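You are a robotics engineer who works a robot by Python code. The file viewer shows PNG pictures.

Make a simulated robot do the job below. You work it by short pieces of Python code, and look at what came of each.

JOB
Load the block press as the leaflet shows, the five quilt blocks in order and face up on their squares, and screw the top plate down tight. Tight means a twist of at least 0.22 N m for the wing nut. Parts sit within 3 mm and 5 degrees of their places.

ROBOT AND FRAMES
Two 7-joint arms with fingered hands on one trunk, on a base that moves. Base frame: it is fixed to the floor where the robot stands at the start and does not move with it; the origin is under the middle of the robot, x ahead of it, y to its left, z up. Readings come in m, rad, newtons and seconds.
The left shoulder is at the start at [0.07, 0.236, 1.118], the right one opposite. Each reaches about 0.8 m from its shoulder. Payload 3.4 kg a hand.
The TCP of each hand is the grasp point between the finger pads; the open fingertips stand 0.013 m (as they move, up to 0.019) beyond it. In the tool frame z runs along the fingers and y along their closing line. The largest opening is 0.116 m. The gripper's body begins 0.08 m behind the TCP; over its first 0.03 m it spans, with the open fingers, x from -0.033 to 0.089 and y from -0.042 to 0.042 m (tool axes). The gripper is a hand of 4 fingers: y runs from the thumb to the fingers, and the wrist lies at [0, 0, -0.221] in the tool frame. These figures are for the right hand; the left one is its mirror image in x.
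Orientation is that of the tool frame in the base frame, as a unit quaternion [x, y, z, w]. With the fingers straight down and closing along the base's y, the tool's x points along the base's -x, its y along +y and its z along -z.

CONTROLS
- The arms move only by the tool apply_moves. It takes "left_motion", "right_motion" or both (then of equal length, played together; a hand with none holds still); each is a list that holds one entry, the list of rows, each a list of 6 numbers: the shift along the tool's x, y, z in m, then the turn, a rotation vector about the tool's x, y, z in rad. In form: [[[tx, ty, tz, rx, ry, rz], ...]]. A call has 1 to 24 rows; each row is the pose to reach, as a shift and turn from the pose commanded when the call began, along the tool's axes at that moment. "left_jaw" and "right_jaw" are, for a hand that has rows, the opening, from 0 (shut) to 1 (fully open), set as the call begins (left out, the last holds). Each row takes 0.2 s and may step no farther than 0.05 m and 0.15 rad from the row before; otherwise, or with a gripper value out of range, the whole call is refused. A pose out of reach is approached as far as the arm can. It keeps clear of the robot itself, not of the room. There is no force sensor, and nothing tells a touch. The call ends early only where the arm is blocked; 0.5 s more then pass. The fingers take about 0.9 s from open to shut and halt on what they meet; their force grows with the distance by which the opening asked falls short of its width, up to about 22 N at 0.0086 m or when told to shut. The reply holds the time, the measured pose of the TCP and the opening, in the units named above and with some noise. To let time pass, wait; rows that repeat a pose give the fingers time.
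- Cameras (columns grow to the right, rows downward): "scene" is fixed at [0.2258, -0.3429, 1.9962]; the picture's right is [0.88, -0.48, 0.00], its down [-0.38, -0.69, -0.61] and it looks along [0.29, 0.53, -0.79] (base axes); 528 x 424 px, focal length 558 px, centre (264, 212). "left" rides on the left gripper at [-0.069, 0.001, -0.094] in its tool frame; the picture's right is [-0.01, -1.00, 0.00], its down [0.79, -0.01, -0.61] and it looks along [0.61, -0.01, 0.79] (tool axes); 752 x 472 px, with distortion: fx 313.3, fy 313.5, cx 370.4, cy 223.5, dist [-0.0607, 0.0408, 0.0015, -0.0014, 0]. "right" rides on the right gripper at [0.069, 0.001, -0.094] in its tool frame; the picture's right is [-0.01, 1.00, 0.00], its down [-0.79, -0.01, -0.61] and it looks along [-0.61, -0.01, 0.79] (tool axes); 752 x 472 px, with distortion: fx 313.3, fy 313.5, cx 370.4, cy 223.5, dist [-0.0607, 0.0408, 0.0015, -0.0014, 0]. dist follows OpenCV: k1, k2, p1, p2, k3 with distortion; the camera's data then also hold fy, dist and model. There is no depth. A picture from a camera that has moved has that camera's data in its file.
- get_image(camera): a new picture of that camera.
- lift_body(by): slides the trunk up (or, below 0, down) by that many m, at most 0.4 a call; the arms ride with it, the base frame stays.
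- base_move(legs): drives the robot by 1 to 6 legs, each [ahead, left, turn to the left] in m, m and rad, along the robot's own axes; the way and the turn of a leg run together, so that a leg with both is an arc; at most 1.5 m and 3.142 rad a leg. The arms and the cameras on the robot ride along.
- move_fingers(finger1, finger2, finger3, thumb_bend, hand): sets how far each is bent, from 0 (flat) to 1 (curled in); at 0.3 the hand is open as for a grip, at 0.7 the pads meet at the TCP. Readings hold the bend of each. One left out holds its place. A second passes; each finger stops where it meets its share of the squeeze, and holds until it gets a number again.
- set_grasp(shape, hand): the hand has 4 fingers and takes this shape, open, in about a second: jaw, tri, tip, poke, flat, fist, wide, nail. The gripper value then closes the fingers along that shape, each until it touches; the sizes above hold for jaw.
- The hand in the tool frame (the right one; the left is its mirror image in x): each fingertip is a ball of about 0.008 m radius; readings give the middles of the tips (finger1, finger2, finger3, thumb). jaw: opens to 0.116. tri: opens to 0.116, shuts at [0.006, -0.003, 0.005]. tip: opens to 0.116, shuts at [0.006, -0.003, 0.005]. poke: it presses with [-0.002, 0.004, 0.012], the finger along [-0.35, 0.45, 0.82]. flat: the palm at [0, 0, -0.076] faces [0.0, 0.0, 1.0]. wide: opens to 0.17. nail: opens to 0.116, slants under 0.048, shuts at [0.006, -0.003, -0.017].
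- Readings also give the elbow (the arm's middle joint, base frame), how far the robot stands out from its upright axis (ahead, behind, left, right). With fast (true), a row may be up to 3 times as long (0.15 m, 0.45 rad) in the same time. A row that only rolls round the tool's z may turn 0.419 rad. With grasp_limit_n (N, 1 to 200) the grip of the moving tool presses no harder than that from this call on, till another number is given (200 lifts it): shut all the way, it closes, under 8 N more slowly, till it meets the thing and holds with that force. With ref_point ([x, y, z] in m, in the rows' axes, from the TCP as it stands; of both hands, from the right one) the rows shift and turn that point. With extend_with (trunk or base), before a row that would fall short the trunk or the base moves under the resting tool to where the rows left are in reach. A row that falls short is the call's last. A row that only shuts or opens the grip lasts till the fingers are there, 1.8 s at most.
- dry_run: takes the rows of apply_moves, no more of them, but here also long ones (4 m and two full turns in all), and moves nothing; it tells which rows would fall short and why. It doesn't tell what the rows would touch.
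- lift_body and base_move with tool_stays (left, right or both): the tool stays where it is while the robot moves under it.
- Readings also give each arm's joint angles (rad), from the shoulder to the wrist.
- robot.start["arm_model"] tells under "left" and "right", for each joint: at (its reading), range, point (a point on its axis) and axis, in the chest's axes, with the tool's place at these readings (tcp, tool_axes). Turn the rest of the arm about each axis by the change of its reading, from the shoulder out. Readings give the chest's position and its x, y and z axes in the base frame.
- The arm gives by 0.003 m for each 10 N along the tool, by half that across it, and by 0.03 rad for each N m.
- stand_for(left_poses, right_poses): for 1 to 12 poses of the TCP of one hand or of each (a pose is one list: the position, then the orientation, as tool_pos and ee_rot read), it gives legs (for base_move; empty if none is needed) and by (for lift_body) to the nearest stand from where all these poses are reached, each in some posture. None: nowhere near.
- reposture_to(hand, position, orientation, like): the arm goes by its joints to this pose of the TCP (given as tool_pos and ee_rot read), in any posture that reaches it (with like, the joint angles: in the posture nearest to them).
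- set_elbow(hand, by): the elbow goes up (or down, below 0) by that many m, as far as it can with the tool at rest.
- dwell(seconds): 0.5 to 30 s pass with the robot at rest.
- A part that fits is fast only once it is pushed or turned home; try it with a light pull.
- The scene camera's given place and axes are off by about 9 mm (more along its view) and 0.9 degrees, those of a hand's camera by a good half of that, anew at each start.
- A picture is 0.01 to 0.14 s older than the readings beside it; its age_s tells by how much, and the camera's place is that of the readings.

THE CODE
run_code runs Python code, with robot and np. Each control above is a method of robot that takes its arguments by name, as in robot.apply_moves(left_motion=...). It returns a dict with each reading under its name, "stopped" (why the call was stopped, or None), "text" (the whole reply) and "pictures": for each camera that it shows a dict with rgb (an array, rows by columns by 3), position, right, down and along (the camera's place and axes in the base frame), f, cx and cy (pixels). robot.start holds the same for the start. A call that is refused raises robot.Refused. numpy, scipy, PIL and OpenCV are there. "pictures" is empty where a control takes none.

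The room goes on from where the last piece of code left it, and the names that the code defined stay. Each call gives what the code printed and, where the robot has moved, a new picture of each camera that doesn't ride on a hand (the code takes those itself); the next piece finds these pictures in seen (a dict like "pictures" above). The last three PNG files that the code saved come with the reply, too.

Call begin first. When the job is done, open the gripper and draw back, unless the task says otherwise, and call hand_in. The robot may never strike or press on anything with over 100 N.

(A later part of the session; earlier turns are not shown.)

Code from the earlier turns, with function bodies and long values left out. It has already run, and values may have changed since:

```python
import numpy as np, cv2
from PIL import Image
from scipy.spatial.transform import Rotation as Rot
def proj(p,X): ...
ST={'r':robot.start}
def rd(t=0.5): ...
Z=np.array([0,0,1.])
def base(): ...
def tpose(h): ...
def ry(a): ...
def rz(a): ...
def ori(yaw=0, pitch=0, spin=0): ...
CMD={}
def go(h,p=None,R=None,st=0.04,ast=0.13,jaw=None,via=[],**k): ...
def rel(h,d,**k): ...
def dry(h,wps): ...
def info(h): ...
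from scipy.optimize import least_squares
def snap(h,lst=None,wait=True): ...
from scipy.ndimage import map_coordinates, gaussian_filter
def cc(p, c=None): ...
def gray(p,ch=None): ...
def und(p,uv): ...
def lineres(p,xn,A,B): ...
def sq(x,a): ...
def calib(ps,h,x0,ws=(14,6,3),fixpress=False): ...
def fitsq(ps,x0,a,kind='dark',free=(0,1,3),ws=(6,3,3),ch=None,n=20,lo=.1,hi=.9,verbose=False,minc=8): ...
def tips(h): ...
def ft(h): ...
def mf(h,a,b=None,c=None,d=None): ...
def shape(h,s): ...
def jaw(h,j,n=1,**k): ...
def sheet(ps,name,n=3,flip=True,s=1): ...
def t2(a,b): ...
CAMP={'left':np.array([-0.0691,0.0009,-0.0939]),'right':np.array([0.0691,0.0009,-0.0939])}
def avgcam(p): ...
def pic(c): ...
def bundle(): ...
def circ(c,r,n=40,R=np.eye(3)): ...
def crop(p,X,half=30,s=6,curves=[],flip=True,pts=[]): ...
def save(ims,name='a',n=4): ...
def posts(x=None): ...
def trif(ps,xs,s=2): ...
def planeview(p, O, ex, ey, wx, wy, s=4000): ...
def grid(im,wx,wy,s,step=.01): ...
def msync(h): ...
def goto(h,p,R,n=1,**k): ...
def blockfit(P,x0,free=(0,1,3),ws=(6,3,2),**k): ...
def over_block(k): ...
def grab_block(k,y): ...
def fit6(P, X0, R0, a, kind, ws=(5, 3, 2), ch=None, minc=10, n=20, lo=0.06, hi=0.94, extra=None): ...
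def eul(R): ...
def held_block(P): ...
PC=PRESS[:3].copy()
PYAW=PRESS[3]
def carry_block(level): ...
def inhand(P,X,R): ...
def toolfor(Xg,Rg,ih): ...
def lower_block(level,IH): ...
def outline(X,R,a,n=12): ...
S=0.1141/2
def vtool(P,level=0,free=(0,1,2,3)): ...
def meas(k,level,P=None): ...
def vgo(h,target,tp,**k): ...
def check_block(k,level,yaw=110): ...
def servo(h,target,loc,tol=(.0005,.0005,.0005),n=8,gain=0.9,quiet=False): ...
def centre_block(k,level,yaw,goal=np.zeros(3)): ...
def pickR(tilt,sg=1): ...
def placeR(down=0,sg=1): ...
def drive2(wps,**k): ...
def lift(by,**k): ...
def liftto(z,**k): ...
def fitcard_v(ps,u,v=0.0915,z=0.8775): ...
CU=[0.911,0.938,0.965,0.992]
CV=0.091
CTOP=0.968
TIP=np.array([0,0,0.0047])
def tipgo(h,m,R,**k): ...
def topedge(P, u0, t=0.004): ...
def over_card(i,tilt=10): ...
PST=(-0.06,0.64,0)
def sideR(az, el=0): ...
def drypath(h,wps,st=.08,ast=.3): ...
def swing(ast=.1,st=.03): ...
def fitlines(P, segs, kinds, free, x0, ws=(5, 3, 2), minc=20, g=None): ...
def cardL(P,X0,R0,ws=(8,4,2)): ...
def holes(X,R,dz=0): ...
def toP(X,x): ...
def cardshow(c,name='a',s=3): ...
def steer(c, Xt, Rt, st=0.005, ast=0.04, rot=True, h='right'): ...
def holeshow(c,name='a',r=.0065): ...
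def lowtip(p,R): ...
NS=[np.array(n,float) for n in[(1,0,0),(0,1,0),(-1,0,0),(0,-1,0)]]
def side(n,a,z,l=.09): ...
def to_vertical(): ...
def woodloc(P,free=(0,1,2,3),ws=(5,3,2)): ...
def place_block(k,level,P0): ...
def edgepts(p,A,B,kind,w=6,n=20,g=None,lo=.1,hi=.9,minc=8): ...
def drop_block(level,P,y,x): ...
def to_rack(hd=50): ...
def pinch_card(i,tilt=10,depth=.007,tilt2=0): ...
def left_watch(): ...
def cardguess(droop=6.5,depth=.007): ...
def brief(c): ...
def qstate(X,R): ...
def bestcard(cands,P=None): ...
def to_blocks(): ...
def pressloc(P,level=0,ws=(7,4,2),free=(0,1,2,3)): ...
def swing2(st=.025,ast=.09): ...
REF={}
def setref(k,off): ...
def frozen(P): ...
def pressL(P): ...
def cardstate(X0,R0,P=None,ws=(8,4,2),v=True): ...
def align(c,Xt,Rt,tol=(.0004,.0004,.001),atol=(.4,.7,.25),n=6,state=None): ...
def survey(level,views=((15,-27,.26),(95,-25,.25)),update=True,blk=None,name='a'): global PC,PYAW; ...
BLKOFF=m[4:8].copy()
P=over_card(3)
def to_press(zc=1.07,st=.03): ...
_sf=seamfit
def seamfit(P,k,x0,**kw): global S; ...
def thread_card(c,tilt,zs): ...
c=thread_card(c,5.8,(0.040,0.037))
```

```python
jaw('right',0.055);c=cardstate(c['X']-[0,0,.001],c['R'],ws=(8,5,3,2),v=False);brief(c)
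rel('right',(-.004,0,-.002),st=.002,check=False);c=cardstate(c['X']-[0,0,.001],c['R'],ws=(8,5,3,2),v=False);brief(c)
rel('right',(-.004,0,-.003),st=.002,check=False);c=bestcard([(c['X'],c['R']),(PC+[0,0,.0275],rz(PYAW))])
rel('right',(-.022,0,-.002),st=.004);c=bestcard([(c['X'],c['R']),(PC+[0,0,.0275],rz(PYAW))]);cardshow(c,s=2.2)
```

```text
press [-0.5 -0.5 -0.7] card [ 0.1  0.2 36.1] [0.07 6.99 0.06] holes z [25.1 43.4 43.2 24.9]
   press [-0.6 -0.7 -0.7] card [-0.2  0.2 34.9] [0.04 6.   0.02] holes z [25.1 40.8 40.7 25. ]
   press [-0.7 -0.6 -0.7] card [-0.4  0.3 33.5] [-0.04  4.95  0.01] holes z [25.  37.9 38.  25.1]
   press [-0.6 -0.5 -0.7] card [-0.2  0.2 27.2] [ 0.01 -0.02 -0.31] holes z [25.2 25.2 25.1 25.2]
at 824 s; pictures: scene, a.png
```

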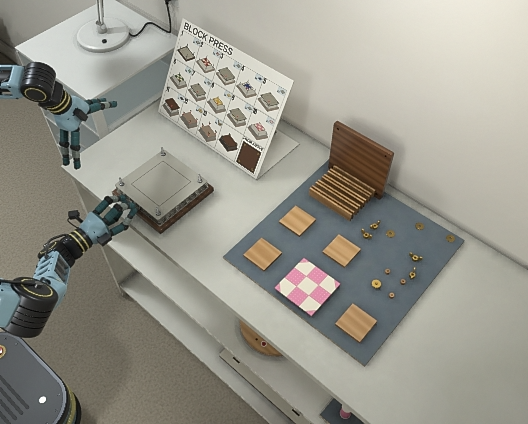

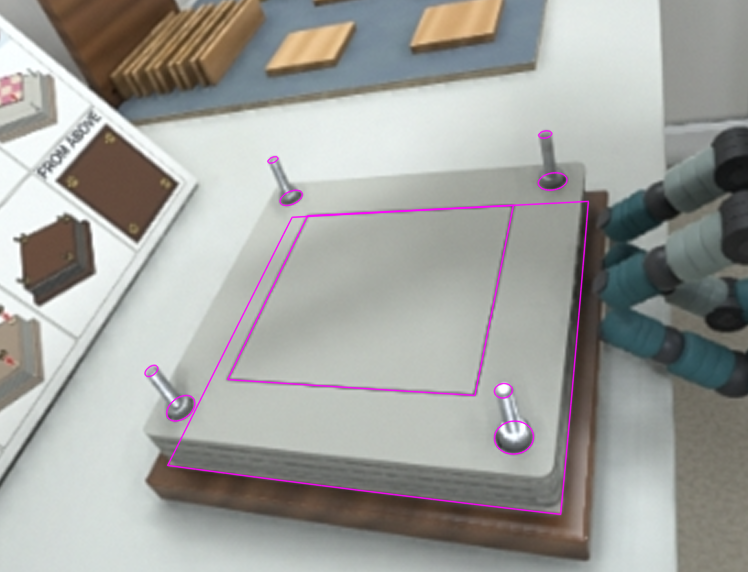

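```python
CARD4=np.r_[c['Xr'][:2],0.0275,eul(c['Rr'])[2]];CARDOFF=np.r_[CARD4[:2],0];LEV=0.0275
to_blocks();m=survey(LEV,views=((15,-27,.33),(95,-18,.31)),name='b',update=False)
go('right',(0.67,0.10,0.98),ori(10));P,y=over_block('pink');P=grab_block('pink',y)
P,y,x=place_block('pink',LEV,P)
```

```text
right pos [0.3616 0.362  1.1197] err [ 1.6025  1.9531 -0.3   ] roterr [-0.36 -0.05 -0.3 ] gap 0.0068 q [1.511, 1.14, -1.117, 1.953, 1.696, -1.953, -0.724] elb [0.15  0.176 1.228] chest 1.222
base [0.244 0.413 0.283]
chest 1.1312
press [ 0.6455  0.4736  0.7941 -1.6702] 0.41 [37, 18, 37, 29] | top [-0.13 -0.2  33.09] 0.76 0.07 80
press [ 0.6473  0.4725  0.7976 -0.8233] 0.08 [37, 18, 28, 24] | top [-1.13  1.17 29.64] -0.14 0.07 80
block seen [ 0.6717 -0.0186  0.7993  0.1772  0.1141] 0.08 80 tool [ 0.6724 -0.019   0.8246] d [-0.6606  0.4695]
at grip: block-tool [-0.808   0.1167 -4.064 ] 0.11 80 tool z 0.8030138612483713
wide gap 0.1075 bend [0.32, 0.32, 0.33, 0.33] [[19.4, 64.2, 4.0], [-19.1, 63.1, 3.3], [-18.9, -61.3, 4.6], [18.7, -60.7, 5.2]]
wide gap 0.1075 bend [0.32, 0.32, 0.33, 0.33] [[19.4, 64.2, 4.0], [-19.1, 63.1, 3.3], [-18.9, -61.3, 4.6], [19.3, -61.8, 4.6]]
held: d [-0.8142  0.7747 -4.7722] eul [ 0.09  0.02 -0.35] 0.18 [18, 20, 17, 20]
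card seen [ 0.6451  0.4738  0.8267 -0.8689] 0.05 [0, 1, 0, 0, 28, 13, 0, 11] | block [ 0.6454  0.472   0.8489 -0.5517] 0.5 111 block-card [ 0.2883 -1.7632 22.1477] 0.3171424387080386 block-abs [-0.616  -0.7422 48.6736]
right pos [0.6482 0.4719 0.8536] err [1.6278 0.3633 0.8711] roterr [-0.03  0.04  0.  ] gap 0.1076 q [1.696, 0.084, -1.868, 1.599, 1.684, -1.285, -0.087] elb [0.59  0.183 1.161] chest 1.133
at 871 s; pictures: scene, b.png, a.png
```

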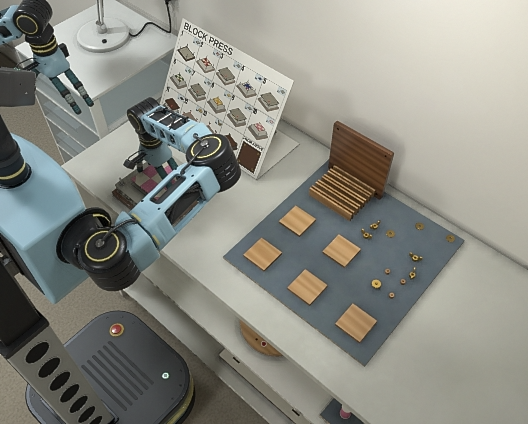

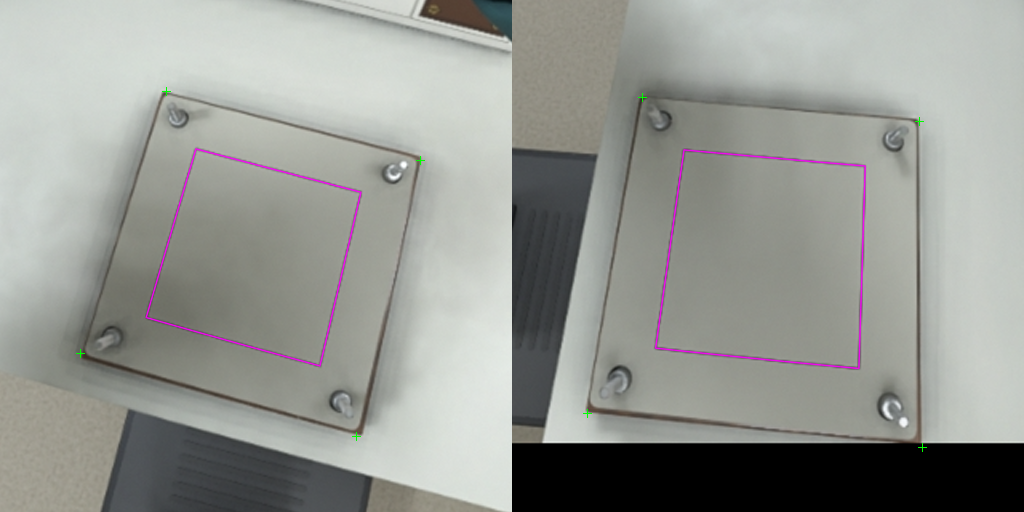

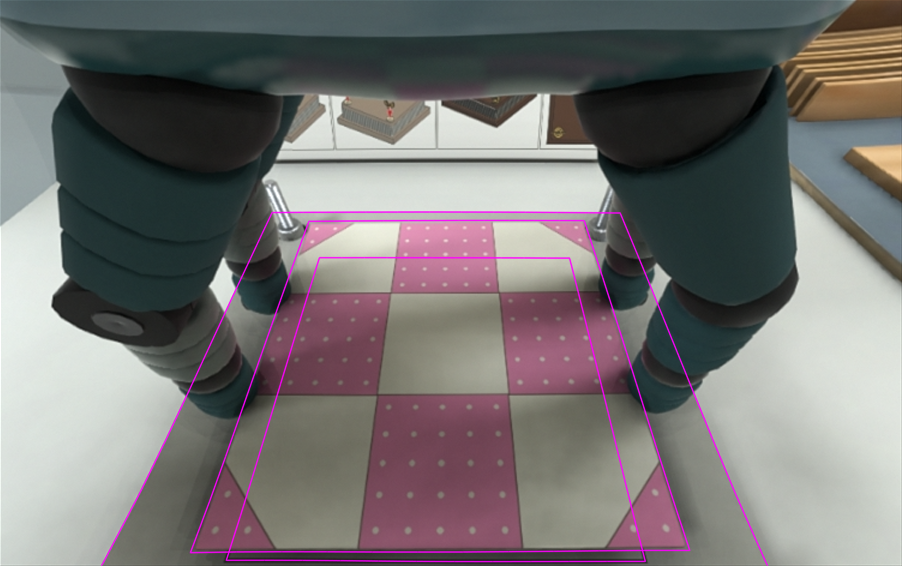

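```python
drop_block(LEV,P,y,x)
def topview(yaw,pit,d,level):
    R=ori(yaw,pit);p=PC+[0,0,level+d]-R@CAMP['right']-rz(yaw)@[.012,0,0];go('right',p,R);return snap('right')
def pinkcheck():
    ims=[]
    for v in((15,-27,.19),(95,-25,.19)):
        P=topview(*v,LEV);x,e,n=fitsq([P],np.r_[PC+[0,0,LEV],PYAW],.18,kind='edge',free=(0,1,2,3),ws=(4,2),n=30,minc=10)
        y,e2,n2=seamfit(P,'pink',np.r_[x[:2],x[2]+.003,x[3]],free=(0,1,3));print('card',x,e,n,'block-card',(toP(y[:3],x)*1000).round(2),round(y[3]-x[3],2),e2)
        ims.append(crop(P,x[:3],190,1.5,[outline(y[:3],rz(y[3]),.1141)],pts=sq(x,.18)))
    save(ims);return P,x,y
P,x,y=pinkcheck()
```

```text
move [-0.1822  1.6522] -12.149631528574512
card [ 0.6458  0.4738  0.8273 -0.9765  0.18  ] 0.08 57 block-card [0.85 0.1  3.  ] 0.35 0.38
card [ 0.6459  0.4745  0.8282 -0.991   0.18  ] 0.1 37 block-card [ 0.84 -0.03  3.  ] 0.34 0.45
at 883 s; pictures: scene, a.png
```

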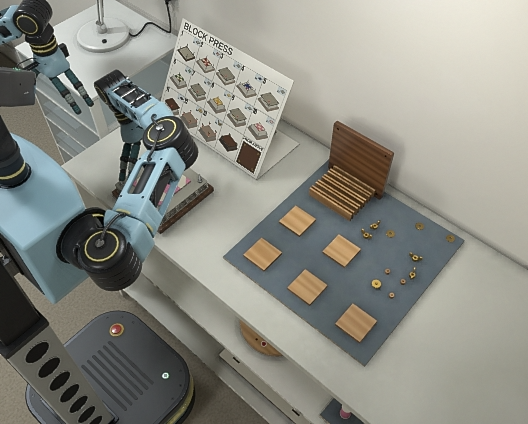

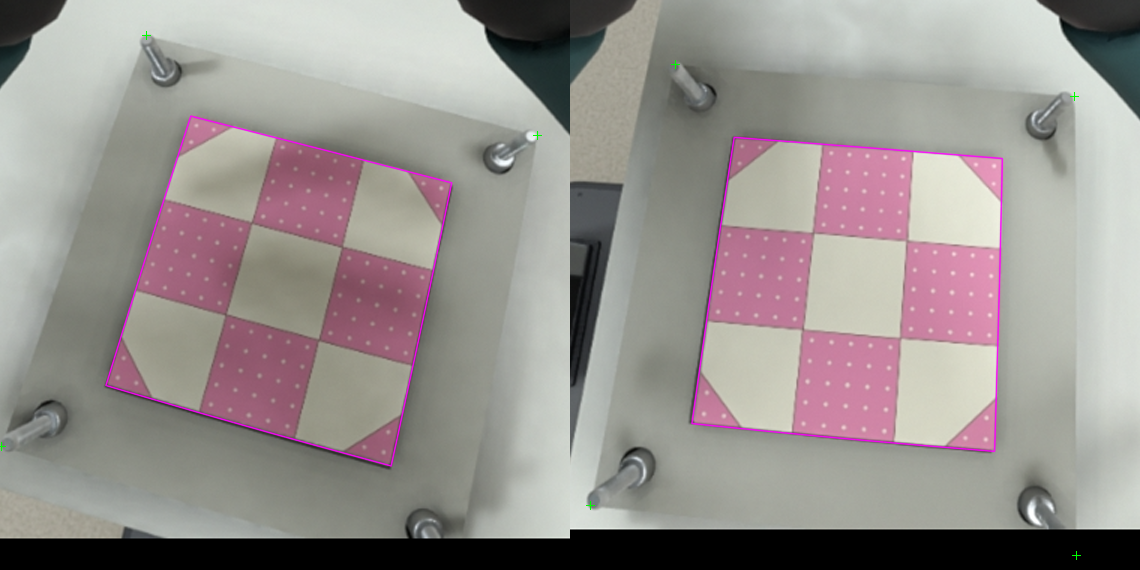

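```python
BLKOFF=np.array([0.00065,0.00025,0.0305,0.03])
p=CMD['right'][0];go('right',(p[0],p[1]-.03,0.99),None);go('right',(0.62,0.14,1.02),ori(40));liftto(1.22)
drive2([(0.185,0.07,74),(0.212,0.07,74)]);go('right',(0.82,0.10,1.07),pickR(10),via=[((0.72,0.22,1.09),ori(90))]);info('right')
go('right',(0.92,0.09,0.93),ori(0,25),via=[((0.86,0.09,1.0),ori(0,10))]);info('right');PP=snap('right')
wx=(-0.01,0.195);wy=(0.78,0.98)
save([grid(planeview(PP,(1.017,0,0),(0,1,0),(0,0,1),wx,wy,4500),wx,wy,4500)[::-1,::-1]])
```

```text
chest 1.2223
base [ 0.211  0.07  74.71 ]
right pos [0.821  0.1012 1.0704] err [1.0249 1.1958 0.4   ] roterr [0.09 0.27 0.11] gap 0.1699 q [1.658, 2.347, -1.382, 2.121, 1.501, -1.733, -2.094] elb [ 0.62  -0.147  1.213] chest 1.222
right pos [0.9224 0.0907 0.9298] err [ 2.4426  0.6744 -0.2   ] roterr [-0.12  0.28 -0.1 ] gap 0.1699 q [1.756, 2.304, -1.92, 1.901, 1.007, -1.175, -0.529] elb [ 0.628 -0.136  1.184] chest 1.223
at 902 s; pictures: scene, a.png
```

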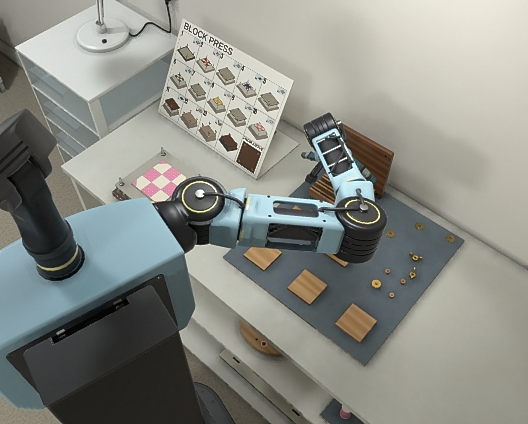

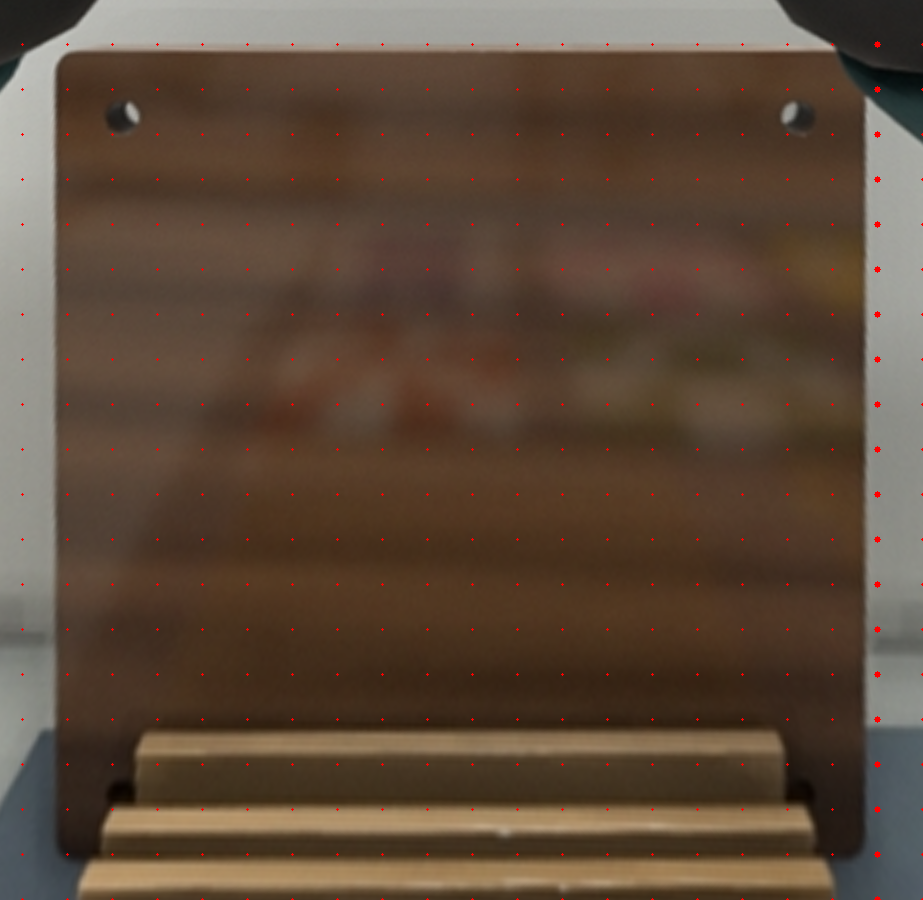

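```python
go('right',(0.93,0.09,1.03),ori(30,10));shape('right','jaw');go('right',(0.96,0.09,1.03),pickR(0),jaw=0.19,grasp_limit_n=200)
UP=1.023;R=pickR(0);goto('right',np.array([UP,0.0915,CTOP+.02])-R@TIP,R);P=snap('right');print(topedge(P,UP,.012),P['tool'][0]);info('right')
goto('right',np.array([UP,0.0915,CTOP-.008])-R@TIP,R,st=.005);P=snap('right');print(P['tool'][0]+P['tool'][1]@TIP)
print(dry('right',[((UP,CV,1.0),R),((UP,CV,1.03),R)]).split('\n')[0])
jaw('right',0.0,n=3,grasp_limit_n=200);rd();ft('right')
rel('right',(0,0,.015),st=.003);P2=snap('right');ft('right');info('right');save([crop(P,(376,240),(150,150),1.5),crop(P2,(376,240),(150,150),1.5)])
```

```text
[1.0182 1.0275] [1.0238 0.0918 0.9929]
right pos [1.0246 0.0919 0.9932] err [1.6241 0.4002 0.5   ] roterr [-0.09 -0.07 -0.21] gap 0.0207 q [1.553, 1.621, -1.576, 0.651, 1.592, -1.555, -2.806] elb [0.726 0.018 1.22 ] chest 1.22
[1.022  0.0925 0.9614]
every row is in reach
jaw gap 0.0057 bend [0.68, 0.68, 0.69, 0.68] [[18.8, 12.5, 5.0], [-19.8, 12.0, 4.0], [-19.3, -9.5, 4.6], [18.5, -10.3, 5.7]]
jaw gap 0.0057 bend [0.68, 0.68, 0.69, 0.68] [[18.8, 12.5, 5.0], [-19.8, 12.0, 4.0], [-19.3, -9.5, 4.6], [18.5, -10.3, 5.7]]
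right pos [1.0251 0.0925 0.9782] err [ 2.1454  0.9554 -1.5   ] roterr [-0.12 -0.23  0.36] gap 0.0057 q [1.504, 1.63, -1.607, 0.675, 1.649, -1.503, -2.803] elb [0.727 0.014 1.218] chest 1.22
at 915 s; pictures: scene, a.png
```

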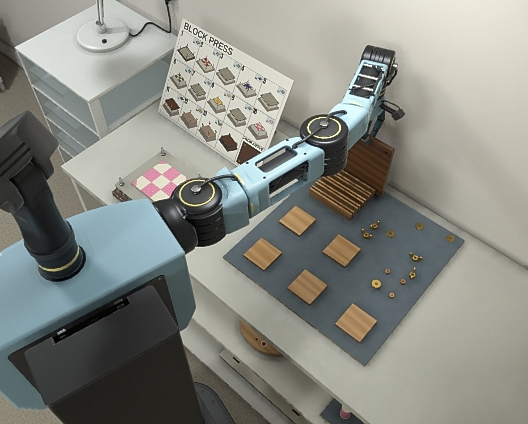

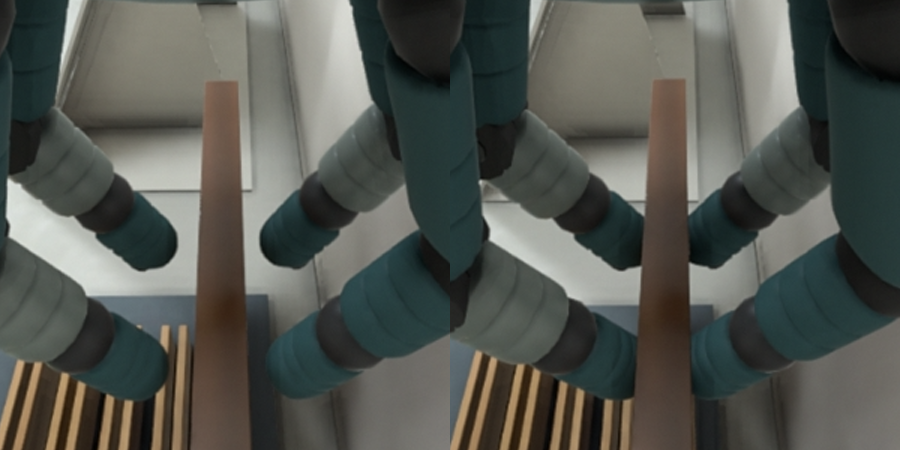

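```python
rel('right',(0,0,.04),st=.006);rel('right',(-.06,0,.0),st=.012);go('right',(0.86,0.09,1.02),pickR(0),st=.02)
ims=[]
for t,p in((30,(0.87,0.09,1.0)),(55,(0.88,0.09,0.96)),(75,(0.88,0.09,0.93))):
    go('right',p,pickR(t),ast=.06);P=snap('right');ft('right');ims.append(crop(P,(376,240),(100,200),1.8));save(ims)
    if ST['r']['right_finger_gap']<0.003: break
info('right')
```

```text
jaw gap 0.0059 bend [0.68, 0.68, 0.69, 0.68] [[18.8, 12.5, 5.0], [-19.8, 12.0, 4.0], [-19.3, -9.5, 4.6], [18.6, -10.3, 5.0]]
jaw gap 0.0059 bend [0.68, 0.68, 0.68, 0.69] [[18.7, 11.6, 4.6], [-19.8, 12.0, 4.0], [-19.5, -11.1, 4.3], [18.6, -10.3, 5.0]]
jaw gap 0.0053 bend [0.68, 0.69, 0.68, 0.69] [[18.9, 11.6, 3.6], [-19.8, 12.0, 4.0], [-19.5, -11.1, 4.3], [17.7, -11.2, 5.4]]
right pos [0.8796 0.0871 0.93  ] err [-0.3618 -2.9013  0.    ] roterr [ 0.03 -0.23  0.39] gap 0.0053 q [1.473, 2.192, -2.442, 2.229, -0.469, -1.398, -0.845] elb [ 0.643 -0.127  1.204] chest 1.214
at 928 s; pictures: scene, a.png
```

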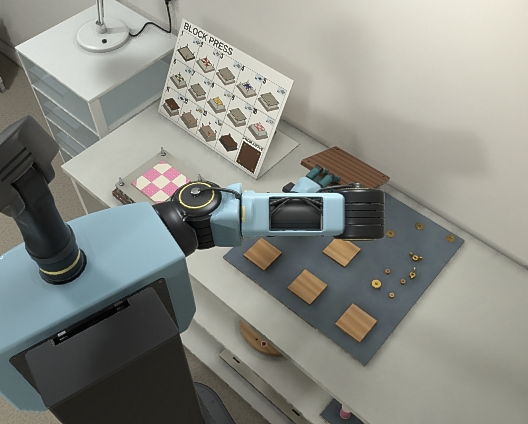

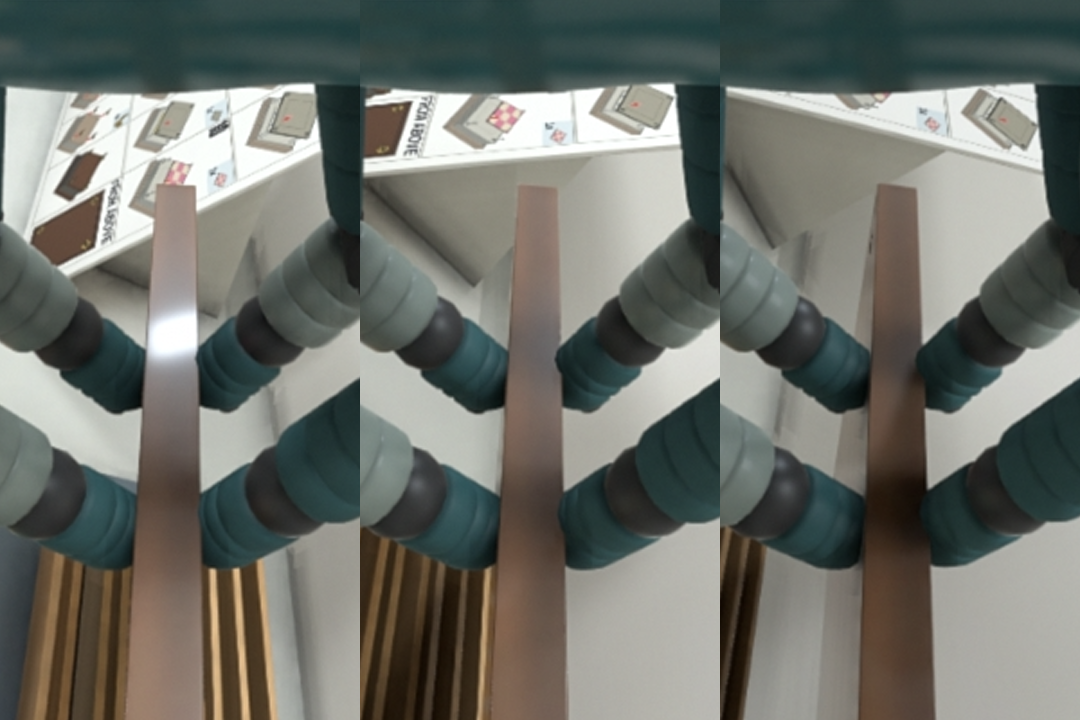

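```python
go('right',(0.86,0.09,1.04),pickR(0),via=[((0.87,0.09,1.0),pickR(30))],ast=.07);info('right')
to_press(st=.025);P0=snap('right');ft('right')
swing2(st=.018,ast=.06);P=snap('right');ft('right');left_watch();setref('pink',BLKOFF)
save([crop(P0,(376,240),(100,200),1.5),crop(P,(376,240),(100,200),1.5)],'b');save([crop(REF['P'],(376,236),(250,200),2)])
```

```text
right pos [0.8612 0.0905 1.0397] err [ 1.1936  0.513  -0.3   ] roterr [-0.05 -0.73  0.2 ] gap 0.0052 q [1.052, 2.316, -1.265, 1.82, 1.874, -1.393, -2.313] elb [ 0.632 -0.116  1.304] chest 1.214
base [-0.056  0.64  -3.442]
right pos [0.2709 0.3189 1.0892] err [0. 0. 0.] roterr [0. 0. 0.] gap 0.006 q [0.911, 1.314, -0.51, 2.272, 1.723, -1.991, -0.677] elb [0.066 0.132 1.184] chest 1.215
jaw gap 0.006 bend [0.68, 0.68, 0.69, 0.69] [[18.6, 11.3, 5.3], [-18.2, 11.4, 4.2], [-18.4, -9.4, 4.5], [18.3, -9.7, 4.8]]
right pos [0.5539 0.4213 0.9283] err [-1.1153  1.2657 -1.7   ] roterr [-0.25 -0.07  0.01] gap 0.006 q [0.716, 0.756, -1.389, 1.625, -0.949, -0.944, 2.033] elb [0.137 0.225 1.052] chest 1.215
jaw gap 0.006 bend [0.68, 0.68, 0.69, 0.69] [[18.6, 11.3, 5.3], [-18.2, 11.4, 4.2], [-18.4, -9.4, 4.5], [18.5, -9.7, 5.2]]
left pos [0.565  0.6071 0.9704] err [-0.7333 -1.2801  0.7981] roterr [-0.27  0.11 -0.07] gap 0.1693 q [1.424, 0.148, -1.473, 1.093, 1.168, -1.316, -1.866] elb [0.298 0.867 1.185] chest 1.222
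ref by block [ 0.31  0.   -0.29] -0.58 0.33 108 by edges [-0.3  -0.11  0.  ] -0.01 0.08 [33, 17]
at 960 s; pictures: scene, b.png, a.png
```

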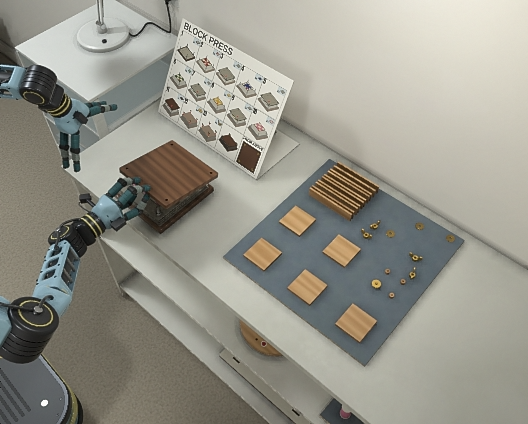

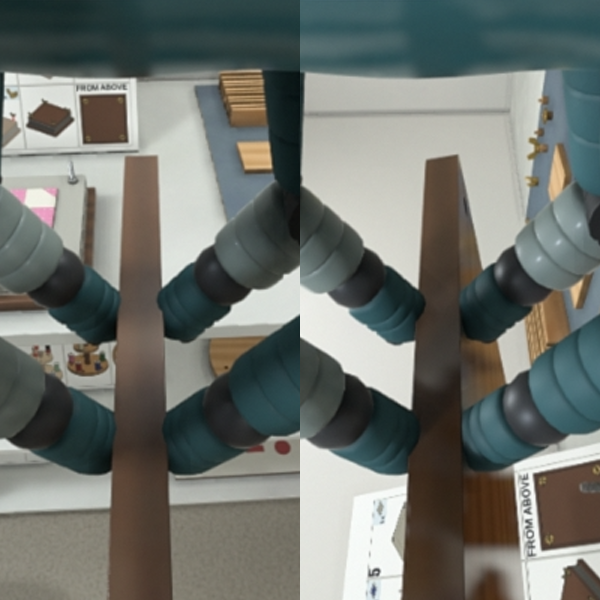

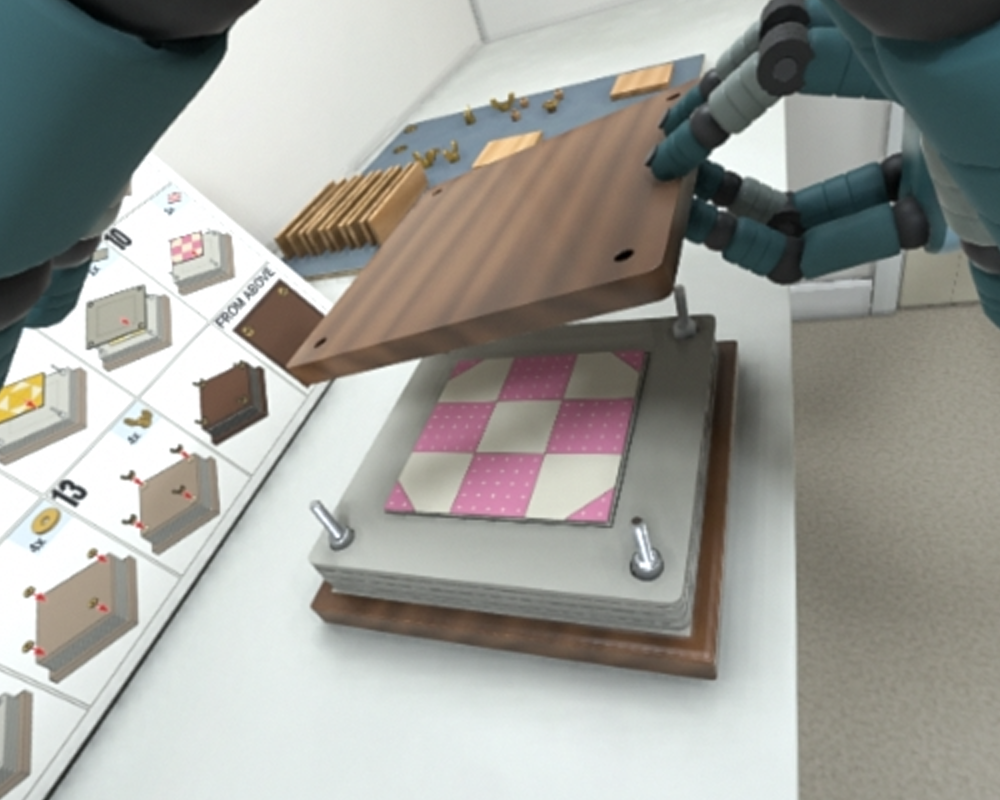

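```python
REF['x']=REF['x2'].copy()
PT=0.012
def platefit(P,X0,R0,ws=(8,4,2,1.5),useholes=True,dbg=False):
    q=cc(P);g=gray(P);X=np.array(X0,float);R=R0.copy();rgb=P['rgb'].astype(float);gb=rgb[...,2]*.6+rgb[...,1]*.4
    for it,w in enumerate(ws):
        cp=R.T@(q['position']-X);segs=[]
        for n in NS:
            z=0 if cp@n<0.09 else -PT
            t=np.cross(Z,n)
            if n[0]<-.5: segs+=[(n*.09+t*a0+Z*z,n*.09+t*a1+Z*z) for a0,a1 in((-.083,-.045),(.05,.083))]
            else: segs.append(side(n,.09,z,.082))
        obs=[und(q,edgepts(q,X+R@A,X+R@B,'edge',w=w,g=gb,n=max(6,int(np.linalg.norm(A-B)/.005)),lo=0,hi=1,minc=14)) for A,B in segs]
        hs=[]
        if useholes and w<=2:
            for k,hl in enumerate(holes(np.zeros(3),np.eye(3))):
                def sc(d):
                    cn=X+R@(hl+[d[0],d[1],0]);a_=proj(q,circ(cn,.0026,25,R)[:-1]);b_=proj(q,circ(cn,.0049,25,R)[:-1])
                    return np.mean(map_coordinates(g,[a_[:,1],a_[:,0]],order=1))/np.mean(map_coordinates(g,[b_[:,1],b_[:,0]],order=1))
                from scipy.optimize import minimize
                s=minimize(lambda d:sc(d*1e-3),[0,0],method='Nelder-Mead',options=dict(xatol=.02,fatol=1e-4,initial_simplex=[[0,0],[.8,0],[0,.8]]))
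                if s.fun<0.75 and np.linalg.norm(s.x)<2.5: hs.append((hl,proj(q,X+R@(hl+np.r_[s.x*1e-3,0]))[0],k,s.fun))
        def f(z):
            X2=X+z[:3];R2=R@Rot.from_rotvec(z[3:]).as_matrix()
            r=[lineres(q,o,X2+R2@A,X2+R2@B) for o,(A,B) in zip(obs,segs)]+[2*(proj(q,X2+R2@hl)[0]-uv) for hl,uv,k,_ in hs]
            return np.concatenate(r+[z[:3]/.02,z[3:]/.2])
        s=least_squares(f,np.zeros(6),loss='cauchy',f_scale=.4,x_scale=[.001]*3+[.01]*3);X=X+s.x[:3];R=R@Rot.from_rotvec(s.x[3:]).as_matrix()
    if dbg: print([(k,round(c_,2),(proj(q,X+R@hl)[0]-uv).round(2)) for hl,uv,k,c_ in hs])
    return X,R,round(float(np.median(np.abs(s.fun[:-6]))),2),[len(o) for o in obs]+[len(hs)]
def platestate(X0,R0,P=None,ws=(5,3,2,1.5),v=True,**k):
    P=frozen(P or snap('left'));x,e0,n0=pressL(P);X,R,e,n=platefit(P,X0,R0,ws,**k)
    Xr=toP(X,x);Rr=rz(-x[3])@R;H=np.array(holes(Xr,Rr,-PT));D=H-np.array(holes(np.zeros(3),np.eye(3)))
    if v: print('press',((x[:3]-PC)*1000).round(1),'| plate',(Xr*1000).round(1),eul(Rr),e,n,'holes(under) bl,fl,fr,br',(D*1000).round(1).tolist())
    return dict(P=P,x=x,X=X,R=R,Xr=Xr,Rr=Rr,D=D)
def plateshow(c,name='a',s=3):
    save([crop(c['P'],PC+[0,0,.05],(170,130),s,[outline(c['X'],c['R'],.18),outline(c['X']-c['R'][:,2]*PT,c['R'],.18)[:13]]+[circ(h,.0037,R=c['R']) for h in holes(c['X'],c['R'])]+[circ(h+[0,0,.055],.003) for h in posts(c['x'])])],name)
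save([crop(REF['P'],p+[0,0,.043],(18,18),9,[circ(p+[0,0,.055],.003),circ(p+[0,0,.031],.0055)]) for p in posts(REF['x'])[:3]],'b')
go('right',(0.556,0.473,0.905),placeR(-8),st=.012,ast=.04);info('right');ft('right')
tp,tR=tpose('right');R0=tR@np.c_[[0,0,1],[1,0,0],[0,1,0]]@ry(11.5)
c=platestate(tp+tR@TIP+R0@[.083,0,.006],R0,ws=(12,8,5,3,2,1.5),dbg=True);plateshow(c)
```

```text
right pos [0.5553 0.4739 0.9044] err [-0.7414  0.8681 -0.6   ] roterr [-0.19  0.12  0.05] gap 0.0053 q [0.663, 0.51, -1.428, 1.353, -1.208, -1.061, 2.189] elb [0.152 0.28  1.024] chest 1.222
jaw gap 0.0053 bend [0.68, 0.68, 0.69, 0.69] [[18.6, 11.3, 5.3], [-18.2, 11.4, 4.2], [-18.4, -9.4, 4.5], [19.2, -10.6, 4.8]]
[(0, np.float64(0.44), array([0.15, 0.4 ])), (3, np.float64(0.63), array([ 0.4 , -0.48]))]
press [-0.  -0.4 -0.3] | plate [  1.7  -2.8 106.2] [ 0.24  3.3  -0.79] 0.14 [28, 30, 6, 3, 30, 2] holes(under) bl,fl,fr,br [[1.9, -3.8, 90.2], [2.1, -1.7, 98.8], [0.1, -1.7, 98.2], [-0.2, -3.7, 89.6]]
at 962 s; pictures: scene, b.png, a.png
```

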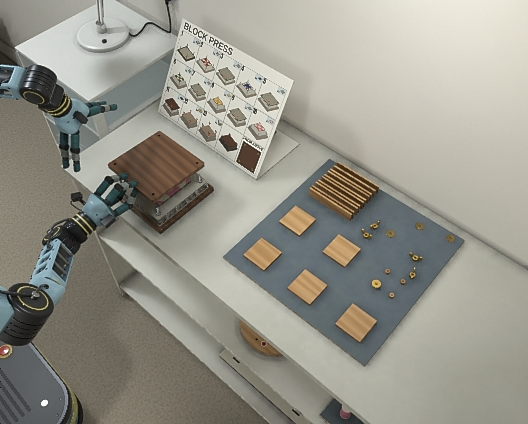

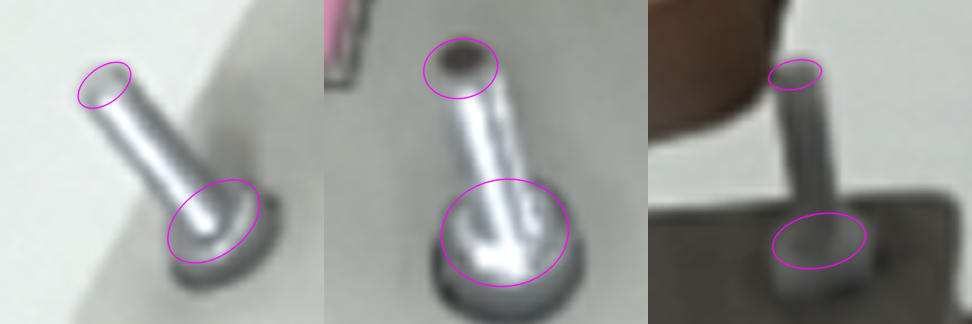

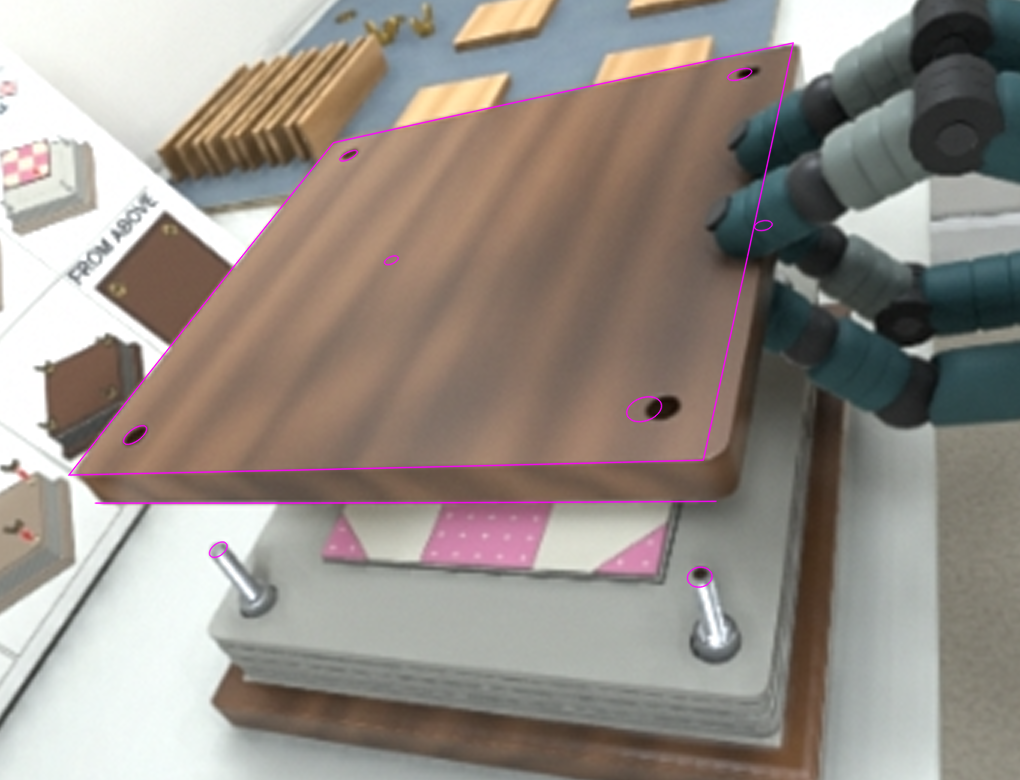

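```python
def holeinit(P,X,R,rng=.007,skip=()):
    q=cc(P);g=gray(P);hs=[]
    d=np.arange(-rng,rng+1e-6,.0004);DX,DY=np.meshgrid(d,d);off=np.c_[DX.ravel(),DY.ravel(),0*DX.ravel()]
    ci=np.vstack([circ((0,0,0),.0026,13)[:-1],circ((0,0,0),.001,5)[:-1]]);co=circ((0,0,0),.0049,17)[:-1]
    for k,hl in enumerate(holes(np.zeros(3),np.eye(3))):
        if k in skip: continue
        def samp(cir):
            pts=(hl+off[:,None,:]+cir[None]).reshape(-1,3);uv=proj(q,X+pts@R.T);return map_coordinates(g,[uv[:,1],uv[:,0]],order=1).reshape(len(off),-1)
        o=samp(co);sc=samp(ci).mean(1)/np.percentile(o,30,axis=1);i=np.argmin(sc)
        if sc[i]<.8: hs.append((hl,proj(q,X+R@(hl+off[i]))[0]))
    def f(z):
        X2=X+z[:3];R2=R@Rot.from_rotvec(z[3:]).as_matrix();return np.concatenate([proj(q,X2+R2@hl)[0]-uv for hl,uv in hs]+[z[:3]/.02,z[3:]/.1])
    z=least_squares(f,np.zeros(6),x_scale=[.001]*3+[.01]*3).x;return X+z[:3],R@Rot.from_rotvec(z[3:]).as_matrix()
_ps=platestate
def platestate(X0,R0,P=None,init=True,**k):
    P=frozen(P or snap('left'))
    if init: X0,R0=holeinit(P,X0,R0)
    return _ps(X0,R0,P,ws=(2.5,2,1.5),**k)
c=platestate(c['X'],c['R'],c['P'],dbg=True);plateshow(c)
```

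```text
[(0, np.float64(0.45), array([-0.11,  0.57])), (1, np.float64(0.23), array([0.28, 0.52])), (2, np.float64(0.45), array([ 0.1 , -0.15])), (3, np.float64(0.63), array([-0.28, -0.02]))]
press [-0.  -0.4 -0.3] | plate [ -2.   -0.9 107.9] [ 0.69  2.86 -0.21] 0.11 [29, 29, 7, 4, 30, 4] holes(under) bl,fl,fr,br [[-2.4, -1.1, 93.1], [-2.2, -0.5, 100.6], [-2.9, -0.5, 98.8], [-3.0, -1.0, 91.3]]
at 962 s; pictures: a.png
```

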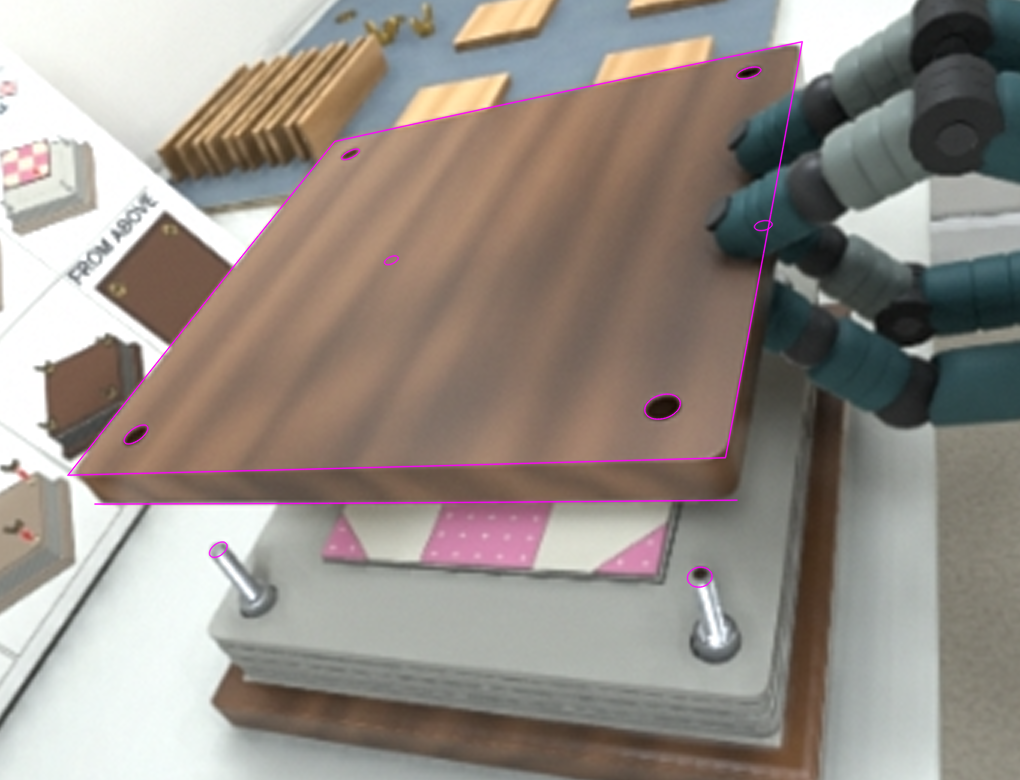

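```python
def holesonly(c):
    P=c['P'];q=cc(P);g=gray(P);X,R=c['X'],c['R'];hs=[]
    for hl in holes(np.zeros(3),np.eye(3)):
        d=np.arange(-.0062,.00621,.0002);DX,DY=np.meshgrid(d,d);uv=proj(q,X+(hl+np.c_[DX.ravel(),DY.ravel(),0*DX.ravel()])@R.T)
        v=map_coordinates(g,[uv[:,1],uv[:,0]],order=1);r=np.hypot(DX,DY).ravel();bg=np.median(v[(r>.005)&(r<.0062)]);lo=v[r<.003].min()
        w=np.clip((bg-.25*(bg-lo)-v)/(.5*(bg-lo)),0,1)*(r<.0058);cen=np.array([(w*DX.ravel()).sum(),(w*DY.ravel()).sum(),0])/w.sum();hs.append((hl,proj(q,X+R@(hl+cen))[0],2*np.sqrt(w.sum()*.04/np.pi)))
    def f(z):
        X2=X+z[:3];R2=R@Rot.from_rotvec(z[3:]).as_matrix();return np.concatenate([proj(q,X2+R2@hl)[0]-uv for hl,uv,_ in hs])
    s=least_squares(f,np.zeros(6),x_scale=[.001]*3+[.01]*3);z=s.x;X2=X+z[:3];R2=R@Rot.from_rotvec(z[3:]).as_matrix();x=c['x'];Xr=toP(X2,x);Rr=rz(-x[3])@R2
    D=np.array(holes(Xr,Rr,-PT))-np.array(holes(np.zeros(3),np.eye(3)))
    print('   holes only',(Xr*1000).round(1),eul(Rr),np.abs(s.fun).max().round(2),[round(h[2],1) for h in hs],(D*1000).round(1).tolist())
c=align(c,(0.0006,0,0.076),ry(3),tol=(.0005,.0005,.001),atol=(.3,.7,.2),state=platestate);holesonly(c);ft('right')
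PRt=pic('right');save([crop(PRt,(440,200),(170,200),2.2)],'b');plateshow(c)
```

```text
press [-0.1 -0.4 -0.3] | plate [ 1.7 -1.  74.2] [-0.07  3.03 -0.08] 0.06 [32, 30, 6, 5, 32, 4] holes(under) bl,fl,fr,br [[1.0, -1.1, 58.2], [1.3, -0.9, 66.1], [1.1, -0.9, 66.3], [0.8, -1.1, 58.4]]
press [-0.1 -0.4 -0.3] | plate [ 0.6  3.8 79.7] [1.14 2.92 0.03] 0.15 [32, 30, 5, 6, 32, 3] holes(under) bl,fl,fr,br [[-0.1, 4.1, 65.4], [0.1, 4.0, 73.0], [0.0, 4.0, 70.0], [-0.2, 4.1, 62.4]]
press [-0.1 -0.4 -0.3] | plate [ 1.1 -3.6 73.1] [-1.    2.56 -0.04] 0.09 [32, 26, 2, 6, 32, 4] holes(under) bl,fl,fr,br [[0.5, -3.8, 56.4], [0.6, -3.7, 63.1], [0.6, -3.7, 65.7], [0.5, -3.8, 59.0]]
press [-0.1 -0.4 -0.3] | plate [ 1.4 -0.6 74.3] [-0.33  3.52 -0.02] 0.07 [32, 28, 6, 6, 32, 4] holes(under) bl,fl,fr,br [[0.6, -0.7, 57.3], [0.8, -0.6, 66.5], [0.9, -0.6, 67.3], [0.6, -0.7, 58.1]]
press [-0.  -0.4 -0.3] | plate [-0.2  0.2 75.6] [-0.09  3.34 -0.06] 0.09 [32, 31, 6, 5, 32, 4] holes(under) bl,fl,fr,br [[-1.0, 0.1, 59.1], [-0.7, 0.3, 67.8], [-0.9, 0.3, 68.1], [-1.1, 0.1, 59.3]]
press [-0.  -0.4 -0.3] | plate [ 0.   0.  76.1] [-0.11  3.31 -0.05] 0.11 [32, 32, 5, 6, 32, 4] holes(under) bl,fl,fr,br [[-0.7, -0.0, 59.6], [-0.5, 0.1, 68.3], [-0.6, 0.1, 68.6], [-0.9, -0.0, 59.9]]
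   holes only [-0.3  0.9 76.7] [-0.16  3.35 -0.1 ] 0.05 [np.float64(6.3), np.float64(6.9), np.float64(6.0), np.float64(6.0)] [[-1.0, 0.7, 60.1], [-0.8, 1.0, 68.9], [-1.0, 1.0, 69.3], [-1.3, 0.7, 60.6]]
jaw gap 0.0053 bend [0.68, 0.68, 0.69, 0.69] [[18.6, 11.3, 5.3], [-18.2, 11.4, 4.2], [-18.4, -9.4, 4.5], [19.2, -10.6, 4.8]]
at 970 s; pictures: scene, b.png, a.png
```

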